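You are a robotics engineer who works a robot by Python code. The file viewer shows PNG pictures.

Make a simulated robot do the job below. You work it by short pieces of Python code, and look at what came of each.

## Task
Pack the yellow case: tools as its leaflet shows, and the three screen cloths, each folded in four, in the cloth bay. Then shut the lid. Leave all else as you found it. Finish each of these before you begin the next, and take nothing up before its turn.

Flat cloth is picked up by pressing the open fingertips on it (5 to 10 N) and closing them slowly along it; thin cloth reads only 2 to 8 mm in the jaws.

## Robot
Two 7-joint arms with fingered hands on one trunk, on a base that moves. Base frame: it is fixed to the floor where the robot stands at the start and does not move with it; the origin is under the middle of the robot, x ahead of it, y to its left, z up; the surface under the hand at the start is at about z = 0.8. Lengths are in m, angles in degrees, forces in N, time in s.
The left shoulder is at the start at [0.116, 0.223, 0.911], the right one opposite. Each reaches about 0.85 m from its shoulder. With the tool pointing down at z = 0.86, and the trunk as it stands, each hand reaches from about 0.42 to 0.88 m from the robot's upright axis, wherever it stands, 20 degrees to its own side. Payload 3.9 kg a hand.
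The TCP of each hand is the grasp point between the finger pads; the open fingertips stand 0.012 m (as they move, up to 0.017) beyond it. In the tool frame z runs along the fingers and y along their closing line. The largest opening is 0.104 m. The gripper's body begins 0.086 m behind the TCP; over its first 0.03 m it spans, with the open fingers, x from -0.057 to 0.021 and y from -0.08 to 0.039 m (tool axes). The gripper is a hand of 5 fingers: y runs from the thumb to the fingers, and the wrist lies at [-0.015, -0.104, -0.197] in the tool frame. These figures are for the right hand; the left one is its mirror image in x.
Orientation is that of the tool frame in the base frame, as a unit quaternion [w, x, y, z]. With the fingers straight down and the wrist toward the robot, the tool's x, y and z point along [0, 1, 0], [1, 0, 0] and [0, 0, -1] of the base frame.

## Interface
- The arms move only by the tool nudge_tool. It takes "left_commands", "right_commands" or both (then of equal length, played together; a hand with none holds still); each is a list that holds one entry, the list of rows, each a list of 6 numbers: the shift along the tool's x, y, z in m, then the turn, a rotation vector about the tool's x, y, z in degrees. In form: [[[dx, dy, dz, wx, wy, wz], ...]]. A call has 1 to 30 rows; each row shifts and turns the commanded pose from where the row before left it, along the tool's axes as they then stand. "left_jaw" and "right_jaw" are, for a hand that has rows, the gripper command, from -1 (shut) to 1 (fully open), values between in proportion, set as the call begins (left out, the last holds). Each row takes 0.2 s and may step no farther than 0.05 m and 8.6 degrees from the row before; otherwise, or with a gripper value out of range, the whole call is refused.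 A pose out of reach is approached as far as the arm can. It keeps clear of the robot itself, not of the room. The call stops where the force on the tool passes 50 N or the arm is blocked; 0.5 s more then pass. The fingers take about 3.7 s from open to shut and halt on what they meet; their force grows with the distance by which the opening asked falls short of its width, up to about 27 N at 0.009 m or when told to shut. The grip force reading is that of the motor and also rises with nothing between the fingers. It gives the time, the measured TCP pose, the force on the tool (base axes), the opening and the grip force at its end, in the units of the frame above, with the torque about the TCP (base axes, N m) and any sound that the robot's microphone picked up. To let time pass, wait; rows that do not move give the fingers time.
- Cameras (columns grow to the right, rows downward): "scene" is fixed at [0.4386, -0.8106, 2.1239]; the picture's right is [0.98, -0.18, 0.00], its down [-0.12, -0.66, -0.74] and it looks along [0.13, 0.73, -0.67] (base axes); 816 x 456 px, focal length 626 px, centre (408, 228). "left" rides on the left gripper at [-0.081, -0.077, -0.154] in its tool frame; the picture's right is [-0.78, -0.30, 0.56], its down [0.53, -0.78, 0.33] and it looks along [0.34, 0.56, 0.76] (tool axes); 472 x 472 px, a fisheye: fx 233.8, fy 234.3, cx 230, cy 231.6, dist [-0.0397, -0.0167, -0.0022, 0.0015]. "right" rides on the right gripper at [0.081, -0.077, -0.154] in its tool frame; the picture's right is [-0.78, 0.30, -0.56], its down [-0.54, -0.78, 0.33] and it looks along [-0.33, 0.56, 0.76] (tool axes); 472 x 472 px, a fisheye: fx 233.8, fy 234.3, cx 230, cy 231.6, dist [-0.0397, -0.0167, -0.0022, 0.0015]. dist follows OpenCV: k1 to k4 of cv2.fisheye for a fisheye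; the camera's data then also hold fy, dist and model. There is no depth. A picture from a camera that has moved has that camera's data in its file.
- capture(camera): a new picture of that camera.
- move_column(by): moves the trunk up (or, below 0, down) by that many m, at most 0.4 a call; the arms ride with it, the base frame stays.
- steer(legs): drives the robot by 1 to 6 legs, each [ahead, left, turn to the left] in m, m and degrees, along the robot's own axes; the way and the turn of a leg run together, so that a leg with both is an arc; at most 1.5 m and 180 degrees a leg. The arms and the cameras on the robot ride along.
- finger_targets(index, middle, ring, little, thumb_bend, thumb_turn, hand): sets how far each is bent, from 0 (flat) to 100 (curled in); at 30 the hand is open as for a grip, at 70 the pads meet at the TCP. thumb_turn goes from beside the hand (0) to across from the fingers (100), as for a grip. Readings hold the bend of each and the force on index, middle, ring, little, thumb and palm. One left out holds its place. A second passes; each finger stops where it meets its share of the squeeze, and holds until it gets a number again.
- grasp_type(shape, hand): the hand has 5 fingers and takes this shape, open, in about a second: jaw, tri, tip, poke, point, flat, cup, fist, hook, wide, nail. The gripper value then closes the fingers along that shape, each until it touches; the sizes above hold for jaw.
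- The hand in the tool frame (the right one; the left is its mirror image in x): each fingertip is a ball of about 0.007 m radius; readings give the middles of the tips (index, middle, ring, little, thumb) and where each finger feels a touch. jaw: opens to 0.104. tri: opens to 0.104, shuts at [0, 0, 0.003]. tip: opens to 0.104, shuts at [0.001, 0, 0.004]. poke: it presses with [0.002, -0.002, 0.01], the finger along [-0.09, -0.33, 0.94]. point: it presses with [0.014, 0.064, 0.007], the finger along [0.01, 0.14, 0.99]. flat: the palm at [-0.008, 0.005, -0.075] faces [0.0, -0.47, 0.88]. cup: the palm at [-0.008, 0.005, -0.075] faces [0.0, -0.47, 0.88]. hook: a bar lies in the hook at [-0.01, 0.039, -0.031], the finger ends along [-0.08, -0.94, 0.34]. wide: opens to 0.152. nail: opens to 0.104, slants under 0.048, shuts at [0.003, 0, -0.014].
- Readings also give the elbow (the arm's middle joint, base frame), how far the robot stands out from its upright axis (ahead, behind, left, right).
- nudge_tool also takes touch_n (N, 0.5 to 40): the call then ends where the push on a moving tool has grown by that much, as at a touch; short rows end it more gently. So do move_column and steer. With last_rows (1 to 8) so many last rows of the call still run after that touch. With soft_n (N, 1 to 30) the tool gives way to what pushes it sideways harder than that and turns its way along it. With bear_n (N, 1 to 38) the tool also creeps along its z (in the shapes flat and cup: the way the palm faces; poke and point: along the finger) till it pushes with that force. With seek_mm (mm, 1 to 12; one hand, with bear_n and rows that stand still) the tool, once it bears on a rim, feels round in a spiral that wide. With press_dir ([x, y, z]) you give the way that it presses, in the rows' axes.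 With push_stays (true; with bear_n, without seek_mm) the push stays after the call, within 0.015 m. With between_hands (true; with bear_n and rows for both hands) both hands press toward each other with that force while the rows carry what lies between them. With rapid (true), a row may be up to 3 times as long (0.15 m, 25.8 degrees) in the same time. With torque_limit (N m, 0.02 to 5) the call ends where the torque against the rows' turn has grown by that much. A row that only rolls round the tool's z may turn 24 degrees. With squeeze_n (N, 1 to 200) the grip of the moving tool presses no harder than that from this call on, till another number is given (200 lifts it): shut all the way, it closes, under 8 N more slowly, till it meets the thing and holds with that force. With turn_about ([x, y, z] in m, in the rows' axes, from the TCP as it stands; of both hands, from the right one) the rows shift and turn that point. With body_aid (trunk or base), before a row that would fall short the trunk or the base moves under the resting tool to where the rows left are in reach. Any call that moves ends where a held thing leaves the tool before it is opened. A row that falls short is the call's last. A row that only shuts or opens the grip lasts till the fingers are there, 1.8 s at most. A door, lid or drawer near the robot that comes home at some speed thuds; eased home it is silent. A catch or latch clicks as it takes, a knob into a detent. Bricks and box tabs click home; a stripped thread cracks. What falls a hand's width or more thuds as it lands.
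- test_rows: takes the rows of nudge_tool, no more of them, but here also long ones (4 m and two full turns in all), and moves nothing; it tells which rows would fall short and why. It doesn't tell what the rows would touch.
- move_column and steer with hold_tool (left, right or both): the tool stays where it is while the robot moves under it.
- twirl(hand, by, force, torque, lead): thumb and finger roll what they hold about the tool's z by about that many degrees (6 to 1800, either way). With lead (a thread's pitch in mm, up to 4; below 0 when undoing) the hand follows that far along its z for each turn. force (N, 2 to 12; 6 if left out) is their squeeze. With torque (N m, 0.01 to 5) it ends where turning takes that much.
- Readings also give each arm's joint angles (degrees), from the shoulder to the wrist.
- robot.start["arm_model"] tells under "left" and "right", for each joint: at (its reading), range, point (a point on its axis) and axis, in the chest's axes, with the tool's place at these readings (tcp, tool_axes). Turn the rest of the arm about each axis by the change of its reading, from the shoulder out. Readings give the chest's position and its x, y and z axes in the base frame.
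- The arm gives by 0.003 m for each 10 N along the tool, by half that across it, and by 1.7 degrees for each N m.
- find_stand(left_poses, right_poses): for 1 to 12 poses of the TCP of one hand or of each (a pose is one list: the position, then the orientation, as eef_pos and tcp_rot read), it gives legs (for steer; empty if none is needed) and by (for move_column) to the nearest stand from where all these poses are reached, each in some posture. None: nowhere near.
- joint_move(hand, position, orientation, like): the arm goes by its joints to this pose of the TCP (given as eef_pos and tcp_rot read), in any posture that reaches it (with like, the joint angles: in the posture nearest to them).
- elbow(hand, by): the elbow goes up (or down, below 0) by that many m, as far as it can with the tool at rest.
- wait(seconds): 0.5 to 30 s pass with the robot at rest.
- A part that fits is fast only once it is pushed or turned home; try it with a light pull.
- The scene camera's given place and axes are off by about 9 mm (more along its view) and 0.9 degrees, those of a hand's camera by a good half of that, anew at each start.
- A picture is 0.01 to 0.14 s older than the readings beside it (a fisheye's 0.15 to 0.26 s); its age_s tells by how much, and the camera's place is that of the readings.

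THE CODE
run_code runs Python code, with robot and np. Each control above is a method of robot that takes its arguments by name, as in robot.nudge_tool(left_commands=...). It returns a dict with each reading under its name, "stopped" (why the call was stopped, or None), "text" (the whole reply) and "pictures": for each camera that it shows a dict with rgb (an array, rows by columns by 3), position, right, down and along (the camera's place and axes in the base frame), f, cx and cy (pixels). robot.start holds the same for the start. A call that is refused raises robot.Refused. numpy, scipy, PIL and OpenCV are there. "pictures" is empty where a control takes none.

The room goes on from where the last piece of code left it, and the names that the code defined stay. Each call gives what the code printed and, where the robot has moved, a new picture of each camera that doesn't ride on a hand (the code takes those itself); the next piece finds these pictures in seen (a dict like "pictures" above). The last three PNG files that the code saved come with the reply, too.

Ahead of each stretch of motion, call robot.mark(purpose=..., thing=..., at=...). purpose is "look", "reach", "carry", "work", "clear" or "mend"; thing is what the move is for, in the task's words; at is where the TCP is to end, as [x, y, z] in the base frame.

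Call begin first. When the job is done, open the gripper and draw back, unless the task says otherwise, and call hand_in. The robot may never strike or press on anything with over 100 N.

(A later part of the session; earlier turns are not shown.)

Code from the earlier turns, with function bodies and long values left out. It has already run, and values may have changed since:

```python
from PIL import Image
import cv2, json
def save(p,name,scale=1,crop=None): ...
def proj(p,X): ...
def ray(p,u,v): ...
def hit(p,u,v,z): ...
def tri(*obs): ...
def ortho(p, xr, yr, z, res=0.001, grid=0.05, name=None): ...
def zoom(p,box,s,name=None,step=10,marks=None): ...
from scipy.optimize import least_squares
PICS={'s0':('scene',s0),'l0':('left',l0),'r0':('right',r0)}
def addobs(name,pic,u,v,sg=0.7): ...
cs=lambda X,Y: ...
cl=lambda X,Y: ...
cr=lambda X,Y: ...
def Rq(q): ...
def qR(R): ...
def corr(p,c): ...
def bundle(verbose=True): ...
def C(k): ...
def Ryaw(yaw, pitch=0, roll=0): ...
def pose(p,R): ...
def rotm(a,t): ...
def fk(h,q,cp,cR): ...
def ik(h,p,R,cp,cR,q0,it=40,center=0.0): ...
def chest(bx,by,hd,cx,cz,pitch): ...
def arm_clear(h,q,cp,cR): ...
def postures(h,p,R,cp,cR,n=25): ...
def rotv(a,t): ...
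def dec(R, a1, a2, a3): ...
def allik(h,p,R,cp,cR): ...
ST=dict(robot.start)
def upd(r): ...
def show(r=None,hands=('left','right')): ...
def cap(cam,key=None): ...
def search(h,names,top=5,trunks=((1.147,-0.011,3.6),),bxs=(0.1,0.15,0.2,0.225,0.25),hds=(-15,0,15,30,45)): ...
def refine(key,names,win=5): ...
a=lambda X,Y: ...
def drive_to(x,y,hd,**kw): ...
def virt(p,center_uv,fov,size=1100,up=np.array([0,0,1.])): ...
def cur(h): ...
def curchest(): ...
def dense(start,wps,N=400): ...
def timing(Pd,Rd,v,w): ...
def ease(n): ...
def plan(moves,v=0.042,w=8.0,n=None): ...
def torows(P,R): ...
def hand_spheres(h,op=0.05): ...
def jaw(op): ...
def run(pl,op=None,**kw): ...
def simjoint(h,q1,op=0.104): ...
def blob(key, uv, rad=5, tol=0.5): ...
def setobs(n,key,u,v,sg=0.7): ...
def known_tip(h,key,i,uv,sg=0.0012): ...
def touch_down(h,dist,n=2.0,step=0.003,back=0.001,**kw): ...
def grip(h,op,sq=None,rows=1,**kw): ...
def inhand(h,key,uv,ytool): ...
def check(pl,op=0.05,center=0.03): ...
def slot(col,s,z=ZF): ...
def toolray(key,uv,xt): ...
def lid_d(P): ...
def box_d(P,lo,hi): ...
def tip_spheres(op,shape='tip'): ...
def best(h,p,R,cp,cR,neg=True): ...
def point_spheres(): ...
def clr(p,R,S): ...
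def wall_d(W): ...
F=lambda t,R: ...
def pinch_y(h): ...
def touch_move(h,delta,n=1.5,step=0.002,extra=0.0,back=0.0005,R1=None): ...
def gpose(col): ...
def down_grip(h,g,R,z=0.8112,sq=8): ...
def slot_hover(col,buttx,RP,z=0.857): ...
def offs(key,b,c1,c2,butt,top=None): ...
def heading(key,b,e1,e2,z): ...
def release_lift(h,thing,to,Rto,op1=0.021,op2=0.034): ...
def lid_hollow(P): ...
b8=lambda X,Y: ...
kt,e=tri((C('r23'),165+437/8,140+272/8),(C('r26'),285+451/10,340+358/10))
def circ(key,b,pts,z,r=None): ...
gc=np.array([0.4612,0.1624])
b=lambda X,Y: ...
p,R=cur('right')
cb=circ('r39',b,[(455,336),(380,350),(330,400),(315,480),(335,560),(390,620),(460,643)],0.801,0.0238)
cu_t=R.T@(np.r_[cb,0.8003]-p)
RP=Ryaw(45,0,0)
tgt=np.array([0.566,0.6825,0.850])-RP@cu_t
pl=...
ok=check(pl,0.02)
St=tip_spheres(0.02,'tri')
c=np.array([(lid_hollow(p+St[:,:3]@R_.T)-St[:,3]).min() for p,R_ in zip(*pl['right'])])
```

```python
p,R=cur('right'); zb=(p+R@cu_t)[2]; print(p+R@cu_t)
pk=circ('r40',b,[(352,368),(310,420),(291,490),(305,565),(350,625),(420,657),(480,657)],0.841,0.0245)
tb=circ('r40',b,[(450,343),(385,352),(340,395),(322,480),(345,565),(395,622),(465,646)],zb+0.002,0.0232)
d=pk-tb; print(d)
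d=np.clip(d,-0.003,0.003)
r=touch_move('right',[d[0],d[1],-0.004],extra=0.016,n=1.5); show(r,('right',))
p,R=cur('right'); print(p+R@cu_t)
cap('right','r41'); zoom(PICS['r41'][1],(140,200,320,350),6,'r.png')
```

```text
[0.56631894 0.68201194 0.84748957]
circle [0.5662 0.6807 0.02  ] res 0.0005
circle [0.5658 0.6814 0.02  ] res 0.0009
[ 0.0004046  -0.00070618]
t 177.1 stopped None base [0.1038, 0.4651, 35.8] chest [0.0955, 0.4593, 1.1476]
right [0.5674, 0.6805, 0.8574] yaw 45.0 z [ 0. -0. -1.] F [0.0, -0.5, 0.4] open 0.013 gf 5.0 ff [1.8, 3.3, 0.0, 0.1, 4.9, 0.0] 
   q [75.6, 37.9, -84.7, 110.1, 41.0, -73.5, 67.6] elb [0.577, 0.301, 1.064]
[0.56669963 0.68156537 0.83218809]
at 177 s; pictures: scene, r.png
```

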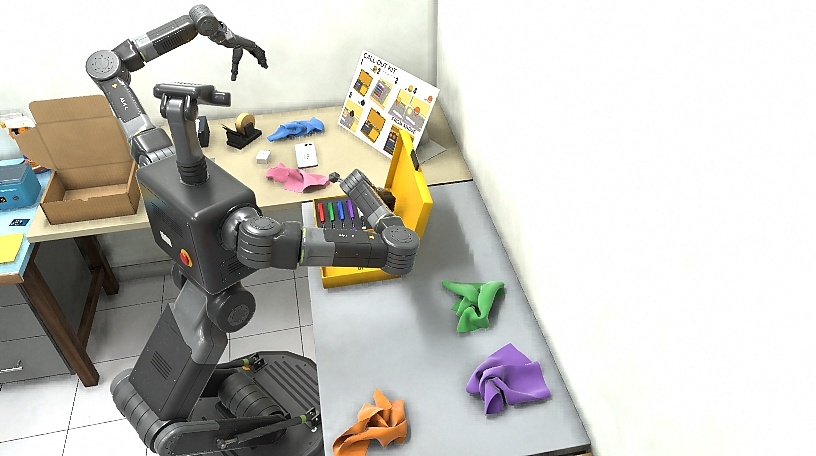

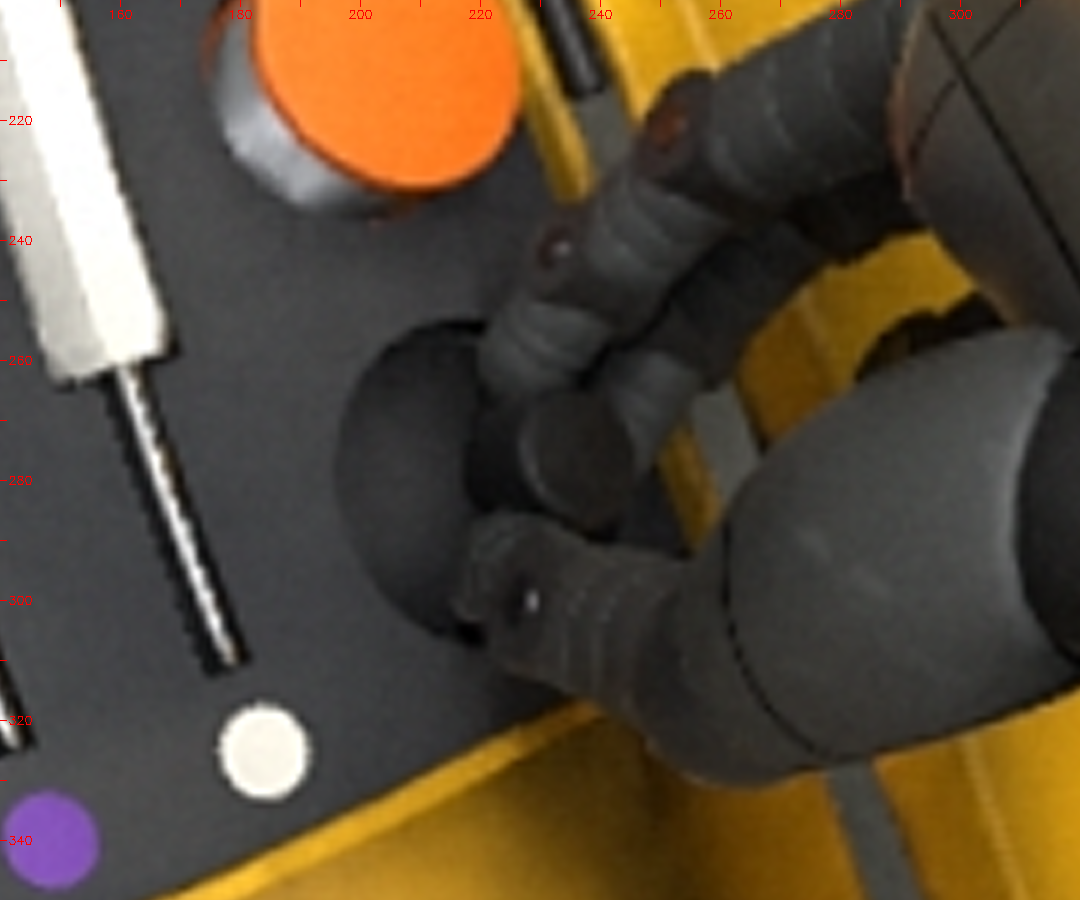

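```python
robot.mark(purpose='clear',thing='lifter (suction cup)',at=[0.535,0.60,0.93])
r=grip('right',0.028)
p,R=cur('right'); r=run(plan({'right':[(p+[-0.001,0,0.025],R),([0.535,0.60,0.93],Ryaw(55))]},v=0.035)); show(r)
cap('right','r42'); cap('scene','s3'); zoom(PICS['r42'][1],(40,80,300,330),4.5,'r.png')
ortho(C('s3'),(0.33,0.97),(-0.16,0.48),0.81,res=0.0005,name='o.png')
```

```text
t 180.2 stopped None base [0.1038, 0.4651, 35.8] chest [0.0954, 0.4589, 1.1476]
left [0.2231, 1.0835, 1.1846] yaw 35.9 z [ 0.  0. -1.] F [0.3, 0.2, 0.1] open 0.1037 gf 0.2 ff [0.0, 0.0, 0.1, 0.1, 0.0, 0.1] 
   q [-3.7, 118.4, 25.1, 93.8, 109.9, -67.2, 16.4] elb [-0.138, 0.915, 1.305]
right [0.5344, 0.599, 0.9305] yaw 54.8 z [ 0.  0. -1.] F [0.1, 0.0, 0.1] open 0.0281 gf 0.1 ff [0.1, 0.0, 0.0, 0.1, 0.1, 0.0] 
   q [81.0, 54.1, -79.5, 129.6, 53.3, -74.2, 58.6] elb [0.573, 0.214, 1.104]
at 180 s; pictures: scene, r.png, o.png
```

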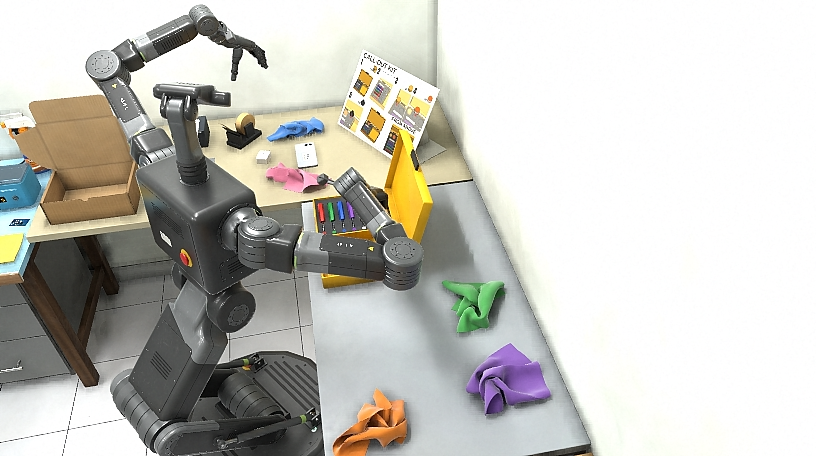

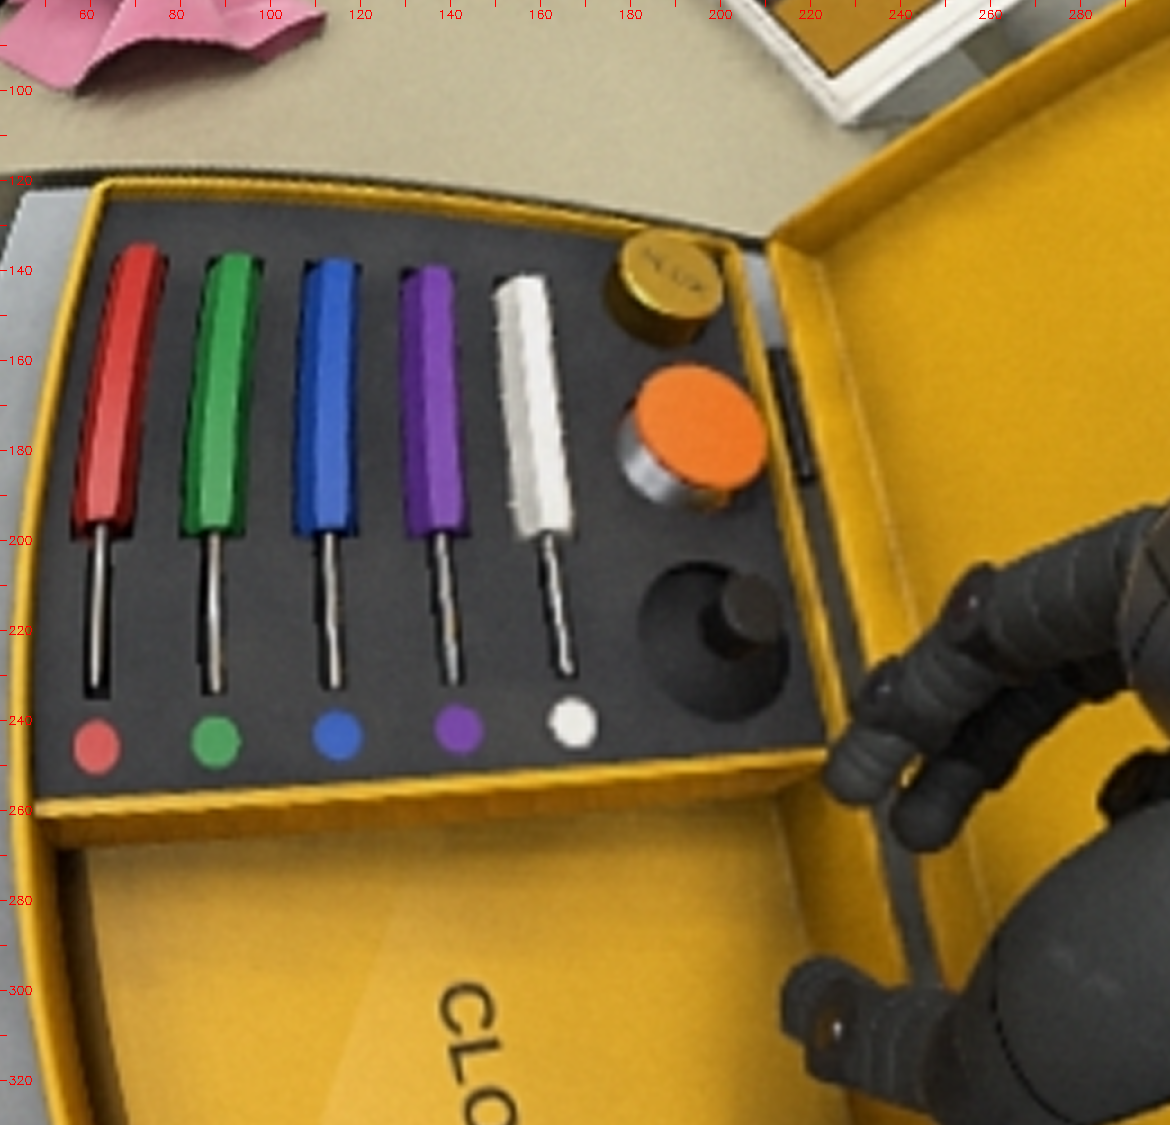

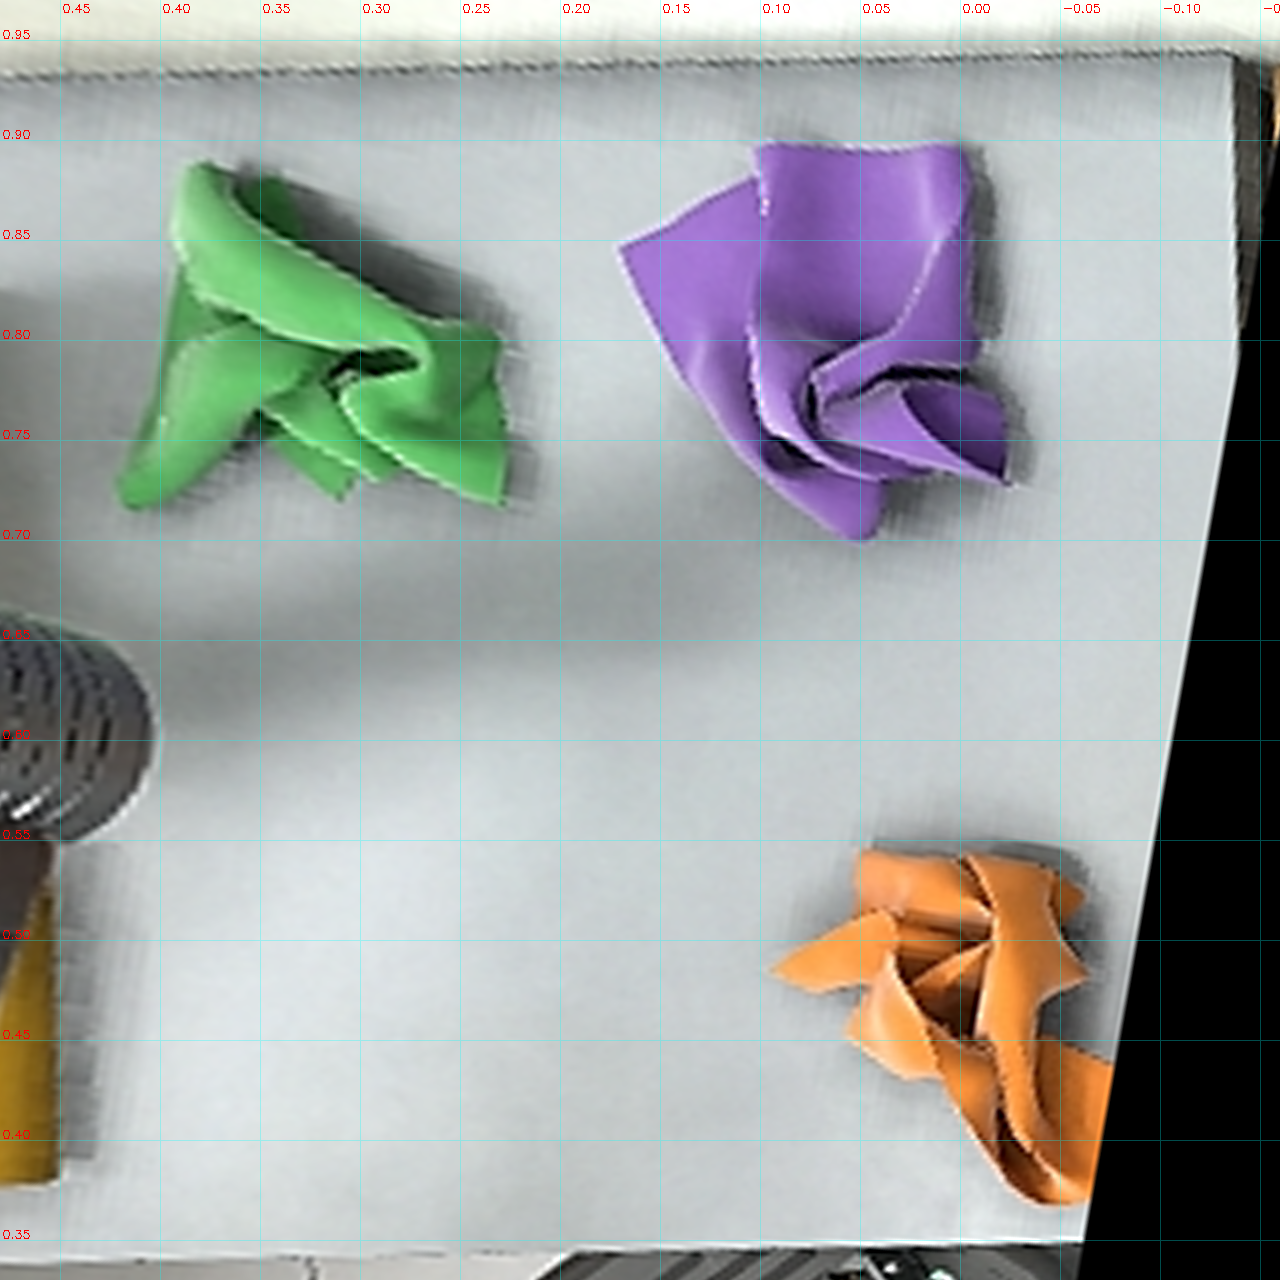

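```python
def enh(im,g=1.0):
    lab=cv2.cvtColor(im,cv2.COLOR_RGB2LAB); lab[...,0]=cv2.createCLAHE(2.5,(3,3)).apply(lab[...,0]); return cv2.cvtColor(lab,cv2.COLOR_LAB2RGB)
def tile(ims,cols=2):
    h=max(i.shape[0] for i in ims); w=max(i.shape[1] for i in ims); rows=(len(ims)+cols-1)//cols
    T=np.zeros((h*rows,w*cols,3),np.uint8)
    for k,i in enumerate(ims): T[(k//cols)*h:(k//cols)*h+i.shape[0],(k%cols)*w:(k%cols)*w+i.shape[1]]=i
    return T
def views(keys,xr,yr,z,name,res=0.0005,cols=2,grid=0.05):
    Image.fromarray(tile([enh(ortho(C(k),xr,yr,z,res=res,grid=grid)) for k in keys],cols)).save(name)
views(['r0','r1','l1','s3'],(0.33,0.60),(-0.14,0.13),0.815,'a.png',res=0.00045)
views(['r3','r4','r34','s3'],(0.68,0.93),(0.19,0.46),0.815,'b.png',res=0.00045)
views(['r0','r26','r1','s3'],(0.67,0.93),(-0.06,0.21),0.815,'c.png',res=0.00045)
```

```text
at 180 s; pictures: a.png, b.png, c.png
```

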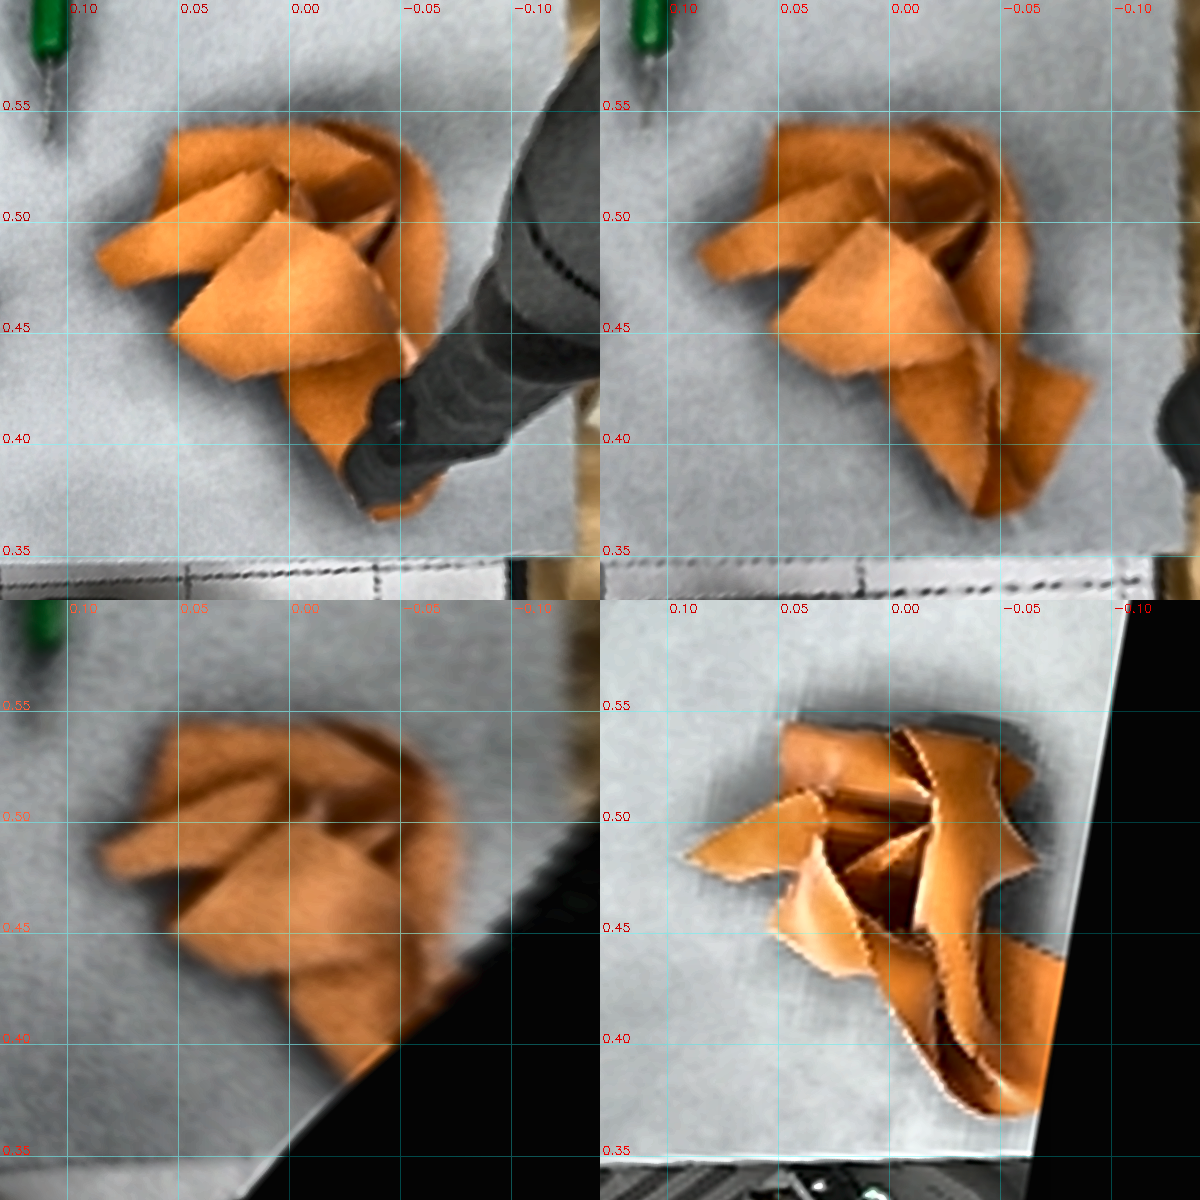

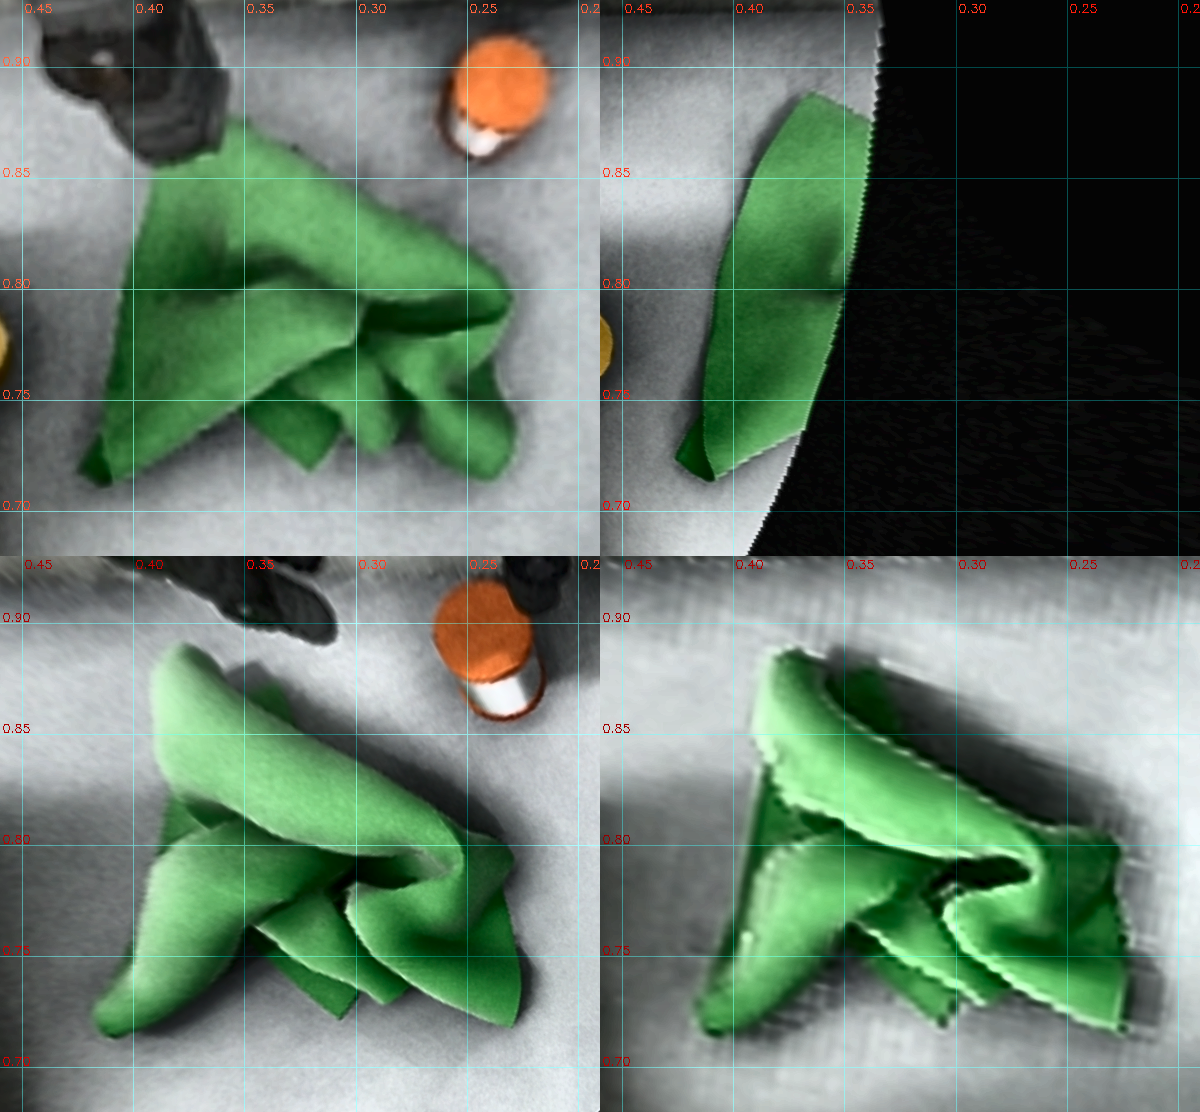

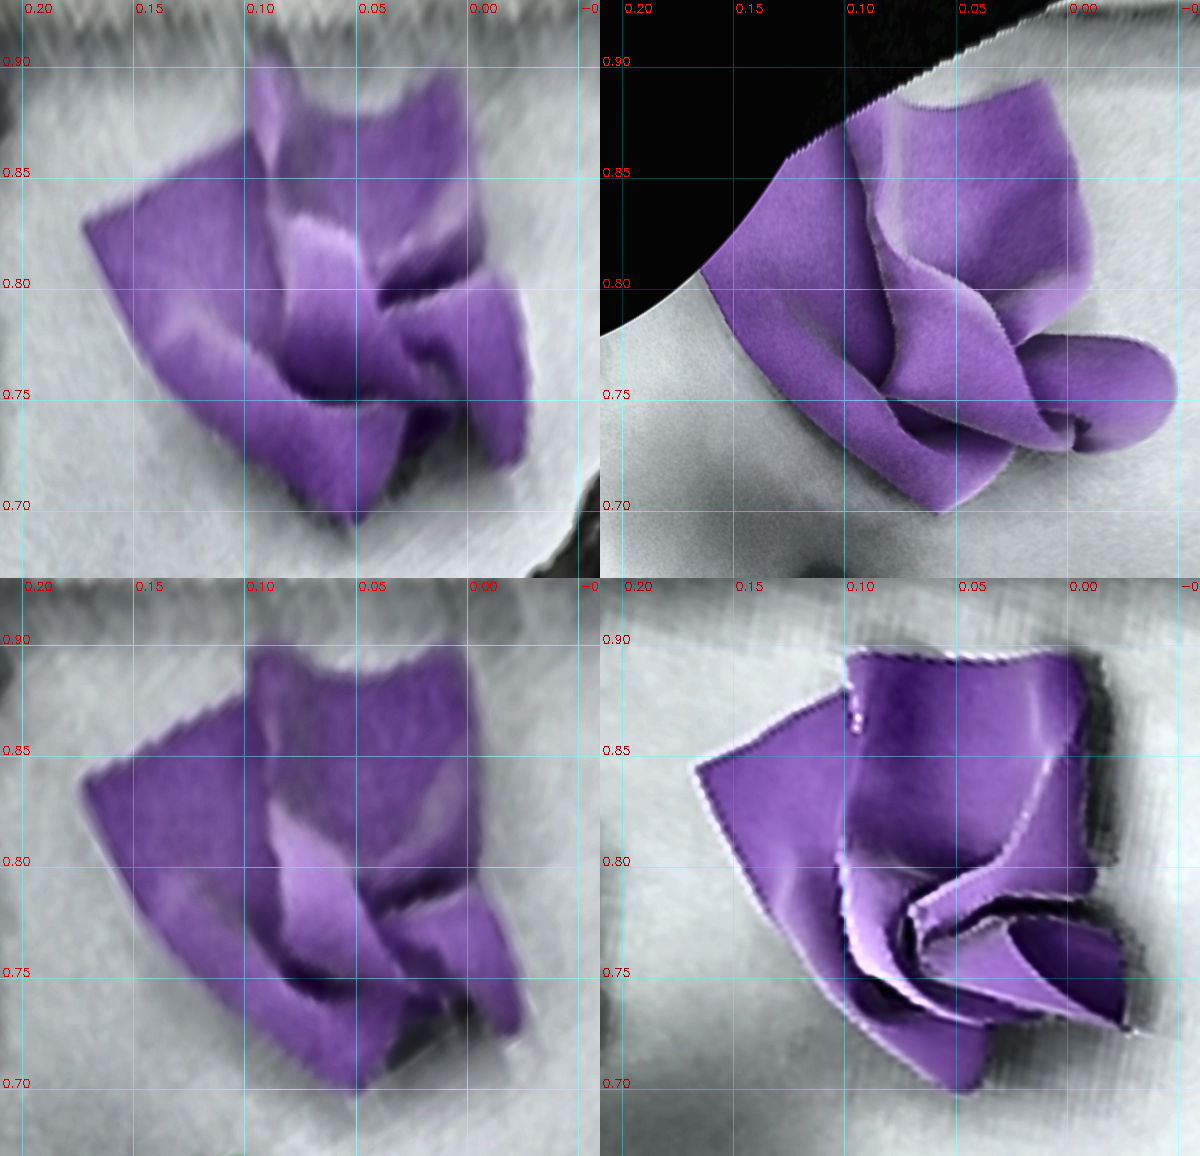

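```python
robot.mark(purpose='reach',thing='orange screen cloth',at=[0.425,-0.08,0.812])
r=drive_to(0.03,0.18,0); show(r)
r=upd(robot.grasp_type(shape='jaw',hand='right'))
cap('right','r43'); cap('left','l3'); cap('scene','s4')
save(PICS['r43'][1],'r.png',2.4); save(PICS['l3'][1],'l.png',2)
```

```text
t 182.4 stopped None base [0.0352, 0.1759, 1.1] chest [0.0241, 0.1758, 1.1476]
left [0.4852, 0.6163, 1.1833] yaw 1.2 z [ 0. -0. -1.] F [0.2, 0.6, 0.0] open 0.1037 gf 0.0 ff [0.0, 0.0, 0.0, 0.1, 0.1, 0.0] 
   q [-3.7, 118.4, 25.1, 93.8, 109.9, -67.2, 16.4] elb [0.091, 0.682, 1.305]
right [0.4647, 0.0406, 0.9304] yaw 20.1 z [ 0. -0. -1.] F [0.1, -0.1, 0.1] open 0.0281 gf 0.0 ff [0.0, 0.0, 0.1, 0.0, 0.0, 0.0] 
   q [81.0, 54.1, -79.5, 129.5, 53.3, -74.2, 58.6] elb [0.276, -0.299, 1.104]
at 183 s; pictures: scene, r.png, l.png
```

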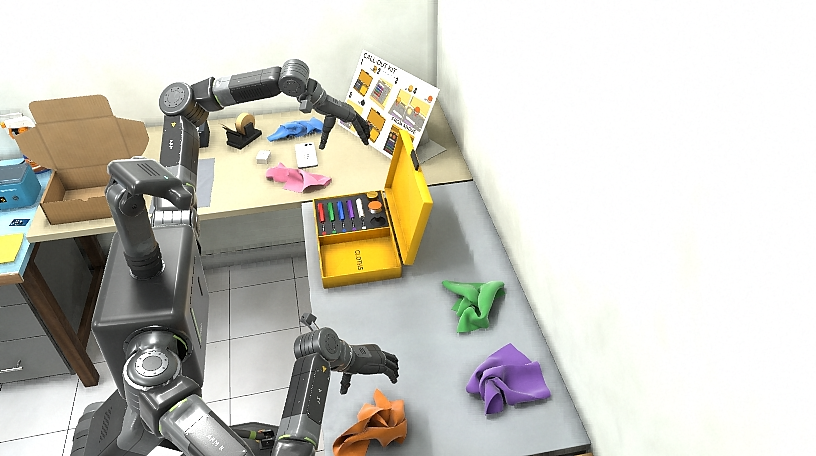

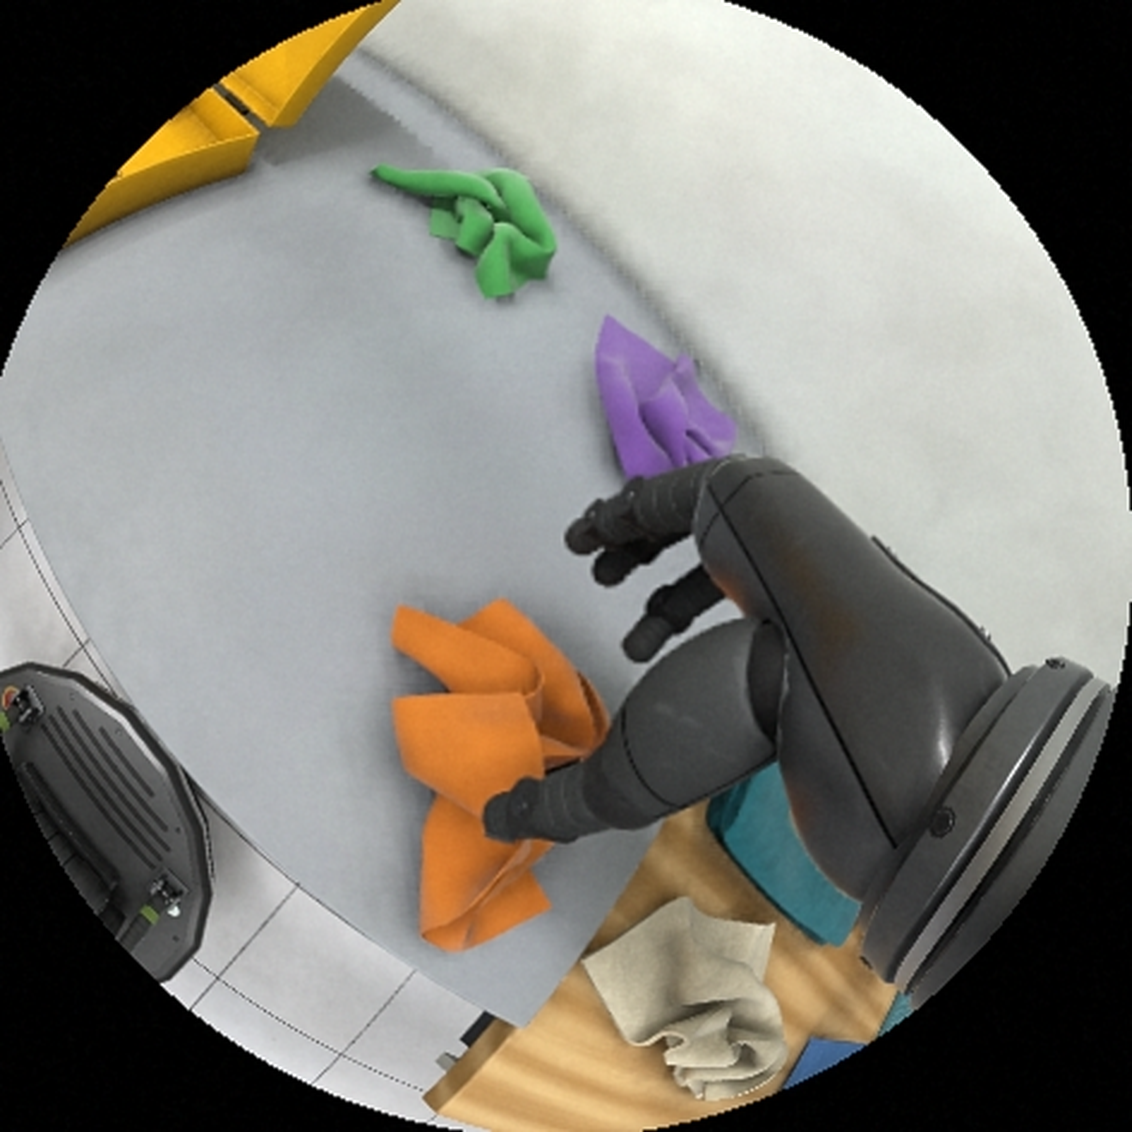

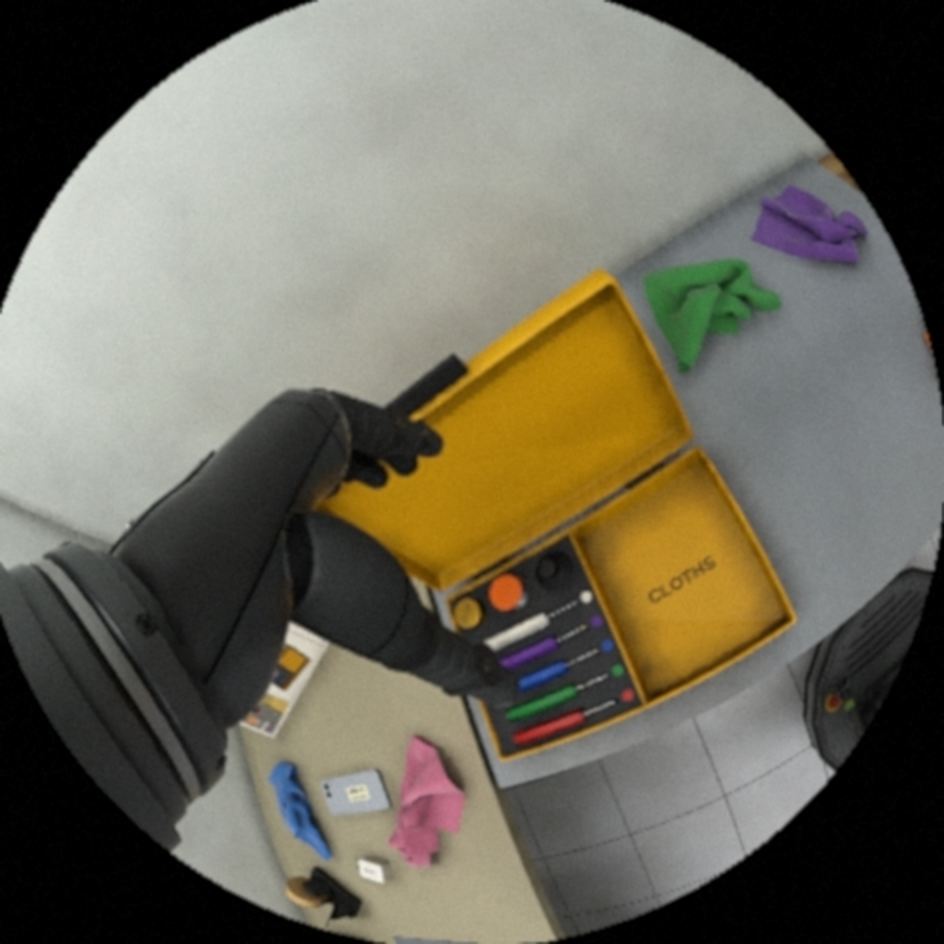

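```python
co,e=tri((C('r43'),549/2.4,908/2.4),(C('r1'),*proj(C('r1'),[0.43,-0.092,0.815]))); print(co,e, hit(C('r43'),549/2.4,908/2.4,0.803))
pl=plan({'right':[([0.43,-0.05,0.915],Ryaw(75)),([0.422,-0.082,0.875],Ryaw(112))]}); ok=check(pl,0.06)
if ok:
    r=run(pl,op=0.05,squeeze_n=200); show(r,('right',)); print(r['right_fingertips'])
    cap('right','r44'); zoom(PICS['r44'][1],(80,120,360,400),4,'r.png'); views(['r44','r43'],(0.33,0.60),(-0.16,0.11),0.803,'a.png',res=0.00045)
```

```text
[ 0.42961877 -0.09930175  0.8001464 ] [0.0025338220228844216, 0.002533822022884109] [ 0.42660437 -0.09821411  0.803     ]
right rows 13 ok True jmargin 14 arm-lid 0.475 hand-lid 0.415 (row 0) zmin 0.863 wall 0.416 elbz 1.09 q [71.0, 64.0, -74.0, 100.0, 116.0, -80.0, -80.0] elb [ 0.22 -0.33  1.09]
test: every row is in reach
t 186.9 stopped None base [0.035, 0.1757, 1.2] chest [0.0228, 0.1731, 1.1472]
right [0.423, -0.0811, 0.8745] yaw 112.0 z [ 0. -0. -1.] F [-0.1, 0.0, 0.2] open 0.0499 gf 0.0 ff [0.0, 0.0, 0.0, 0.0, 0.0, 0.0] 
   q [74.0, 65.0, -78.0, 100.8, 117.4, -78.2, -80.9] elb [0.221, -0.335, 1.097]
[[0.0057, 0.0316, 0.0047], [-0.0114, 0.0324, 0.0034], [-0.0262, 0.033, -0.0003], [-0.0422, 0.0351, -0.0119], [-0.0002, -0.0332, 0.0032]]
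at 187 s; pictures: scene, r.png, a.png
```

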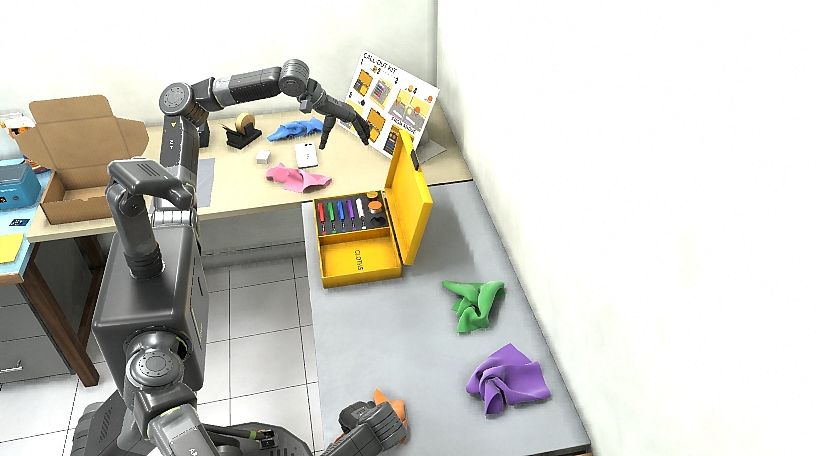

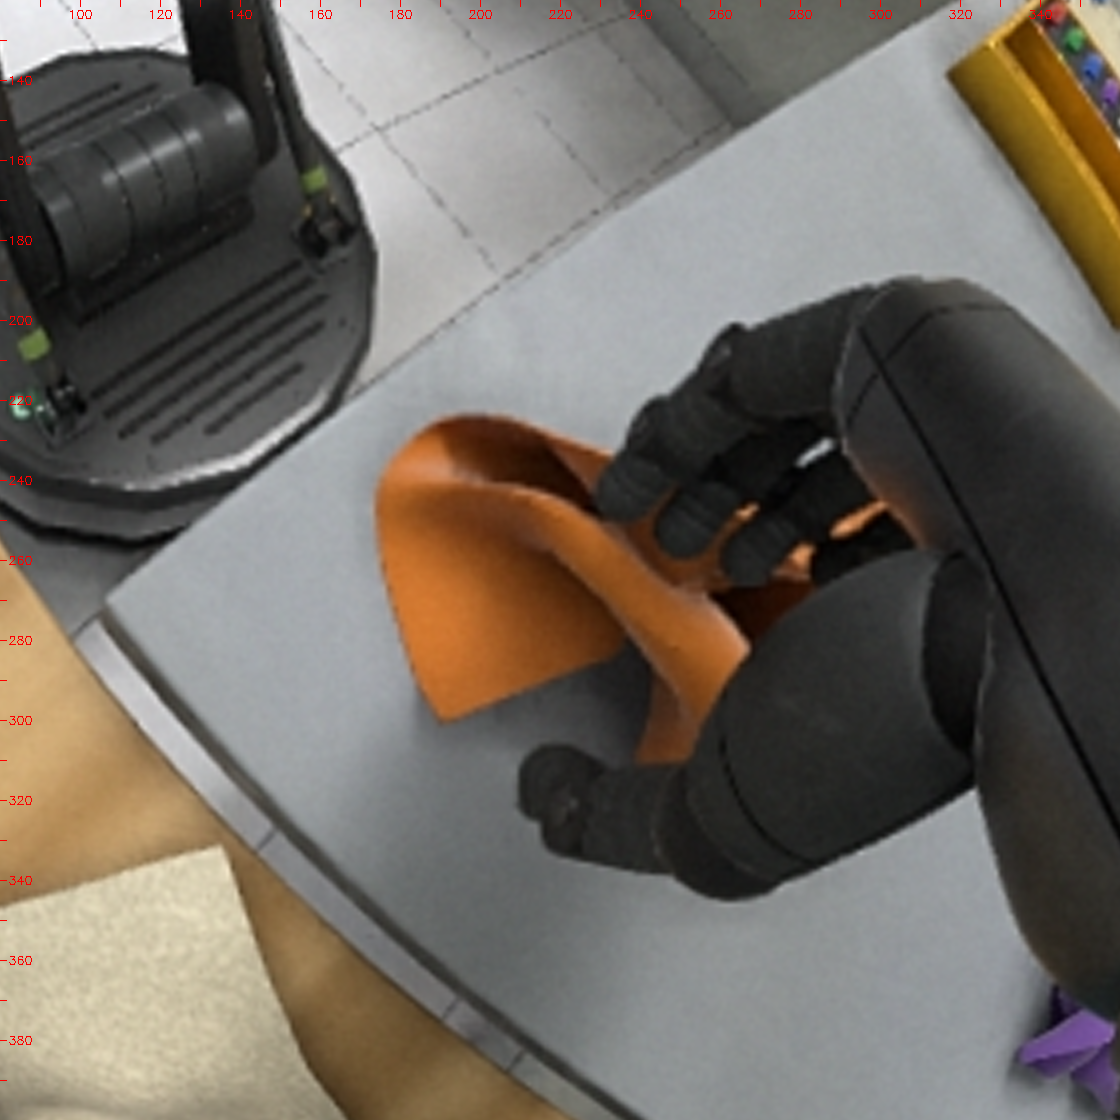

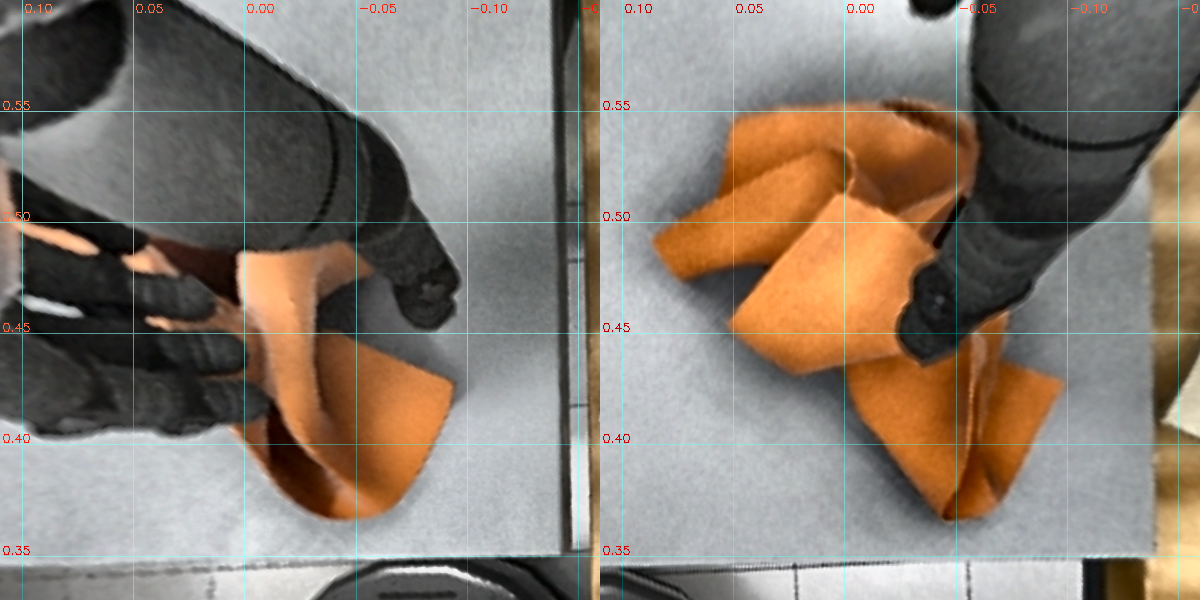

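```python
def dirv(a): return np.array([np.cos(np.radians(a)),np.sin(np.radians(a)),0])
def press_close(h,n=7,rows1=3,rows2=9,sq=200):
    r=upd(robot.nudge_tool(**{h+'_commands':[[[0,0,0,0,0,0]]*rows1]},bear_n=n)); show(r,(h,))
    r=upd(robot.nudge_tool(**{h+'_commands':[[[0,0,0,0,0,0]]*rows2],h+'_jaw':-1.0},bear_n=n,squeeze_n=sq)); show(r,(h,)); print(r[h+'_fingertips'],r[h+'_touch']); return r
A=np.array([0.427,-0.0955,0]); u=dirv(112); R=Ryaw(112)
robot.mark(purpose='reach',thing='orange screen cloth',at=[0.42,-0.078,0.813])
r=run(plan({'right':[(A-u*0.004+[0,0,0.84],R),(A+u*0.004+[0,0,0.823],R),(A+u*0.019+[0,0,0.817],R)]},v=0.016),op=0.036); show(r,('right',)); print(r['right_fingertips'])
cap('right','r45'); zoom(PICS['r45'][1],(140,180,340,360),5,'a.png')
robot.mark(purpose='work',thing='orange screen cloth',at=[0.42,-0.078,0.813])
r=press_close('right')
cap('right','r46'); zoom(PICS['r46'][1],(140,180,340,360),5,'r.png')
```

```text
t 188.8 stopped None base [0.035, 0.1757, 1.2] chest [0.0227, 0.1731, 1.1476]
right [0.4196, -0.0779, 0.8168] yaw 112.0 z [ 0. -0. -1.] F [-0.1, -0.4, 0.1] open 0.0374 gf 0.1 ff [0.0, 0.0, 0.0, 0.0, 0.0, 0.0] 
   q [69.2, 63.3, -81.7, 98.3, 114.9, -71.8, -85.4] elb [0.224, -0.33, 1.081]
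[[0.0063, 0.0245, 0.0039], [-0.0114, 0.0241, 0.0042], [-0.0273, 0.0258, 0.0006], [-0.0418, 0.028, -0.0125], [0.0003, -0.0265, 0.0038]]
t 190.0 stopped None base [0.035, 0.1757, 1.2] chest [0.0218, 0.1734, 1.1477]
right [0.4197, -0.0768, 0.812] yaw 112.0 z [ 0.  0. -1.] F [-1.2, -1.1, 7.5] open 0.0372 gf 0.0 ff [0.1, 0.1, 0.1, 0.0, 0.0, 0.0] 
   q [68.5, 62.9, -81.7, 97.6, 115.0, -71.4, -86.0] elb [0.225, -0.329, 1.078]
t 193.8 stopped None base [0.035, 0.1757, 1.2] chest [0.0221, 0.1735, 1.1477]
right [0.42, -0.0771, 0.8118] yaw 111.9 z [ 0.  0. -1.] F [0.0, -0.3, 6.1] open 0.0 gf 27.4 ff [0.1, 0.1, 0.0, 0.1, 0.1, 0.0] 
   q [68.3, 63.1, -81.4, 97.9, 114.7, -71.2, -86.0] elb [0.224, -0.33, 1.078]
Traceback (most recent call last):
  File "code89", line 11, in <module>
    r=press_close('right')
  File "code89", line 5, in press_close
    r=upd(robot.nudge_tool(**{h+'_commands':[[[0,0,0,0,0,0]]*rows2],h+'_jaw':-1.0},bear_n=n,squeeze_n=sq)); show(r,(h,)); print(r[h+'_fingertips'],r[h+'_touch']); return r
                                                                                                                                                   ~^^^^^^^^^^^^
KeyError: 'right_touch'
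at 194 s; pictures: scene, a.png
```

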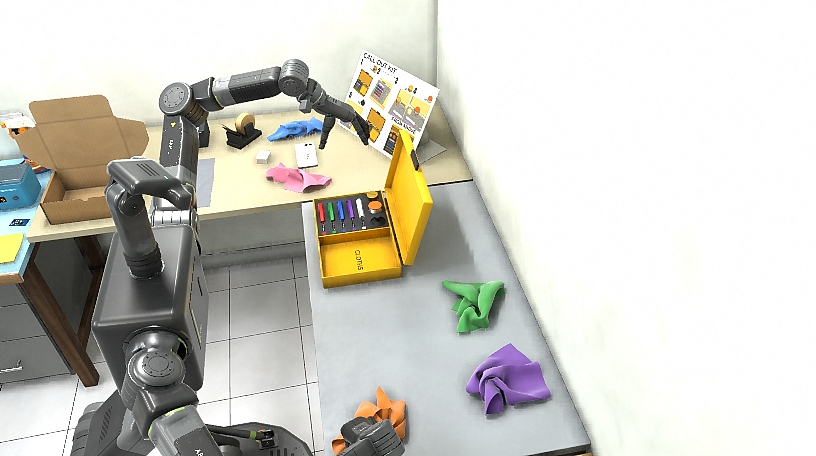

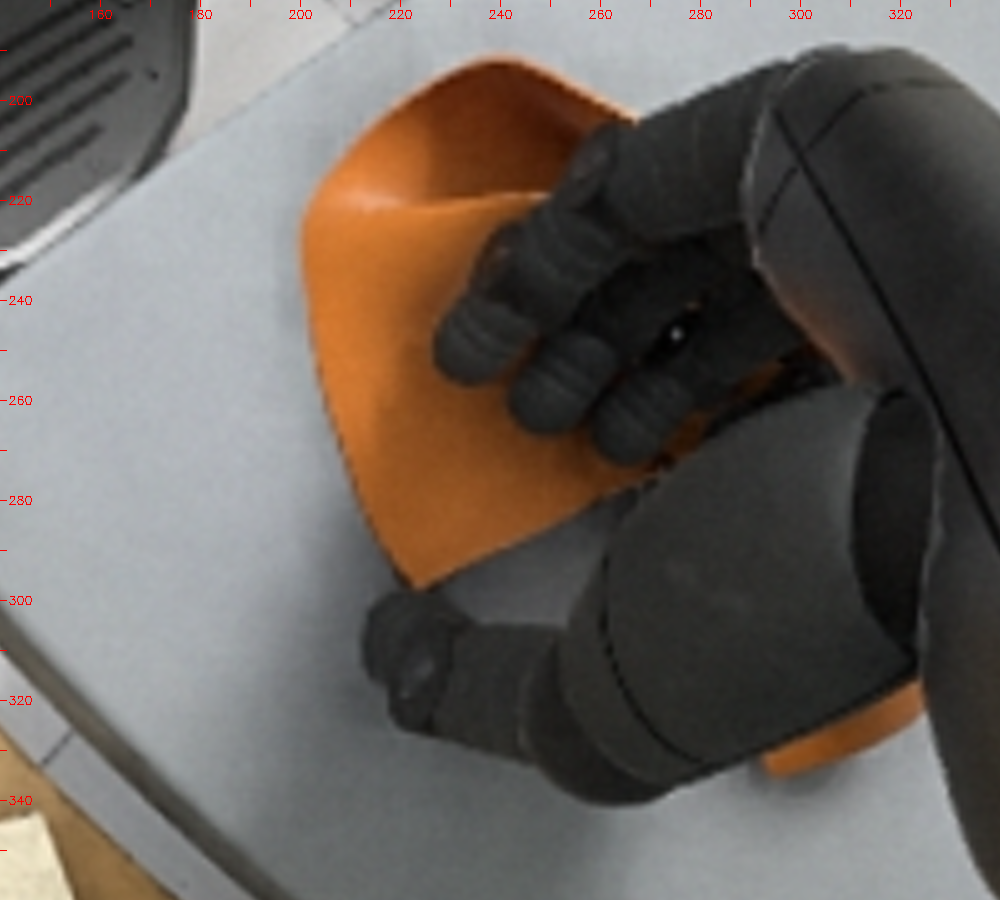

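```python
print(ST['text'][ST['text'].find('right_eef'):][:900])
cap('right','r46'); zoom(PICS['r46'][1],(140,180,340,360),5,'r.png')
```

```text
right_eef_pos: [0.42, -0.0771, 0.8118]
right_tcp_rot: [0.002, -0.19, 0.982, 0.001]
right_force: [0.0, -0.3, 6.1]
right_mean force: [0.48, -0.71, 6.22]
right_torque: [0.05, -0.09, -0.03]
right_opening: 0.0
right_grip_force: 27.4
right_shape: jaw
right_bend: [71.0, 72.0, 72.0, 72.0, 70.0, 100.0]
right_finger forces: [0.1, 0.1, 0.0, 0.1, 0.1, 0.0]
right_fingertips: [[0.0072, 0.0006, 0.0025], [-0.009, -0.0008, 0.0038], [-0.0264, -0.0003, 0.0012], [-0.0425, 0.0015, -0.0124], [-0.0006, 0.0012, 0.0019]]
right_joint angles: [68.3, 63.1, -81.4, 97.9, 114.7, -71.2, -86.0]
right_elbow: [0.224, -0.33, 1.078]
right joints allow a turn about the tool's z of: [210.0, -120.0]
trunk travel left (down, up): [-0.263, 0.129]
robot x, y, heading: [0.035, 0.1757, 1.2]
stands out: [0.53, 0.39, 0.58, 0.58]
chest position: [0.0221, 0.1735, 1.1477]
chest axes: [[0.9979, 0.0201, -0.0609], [-0.0202, 0.9998, -0.0007
at 194 s; pictures: r.png
```

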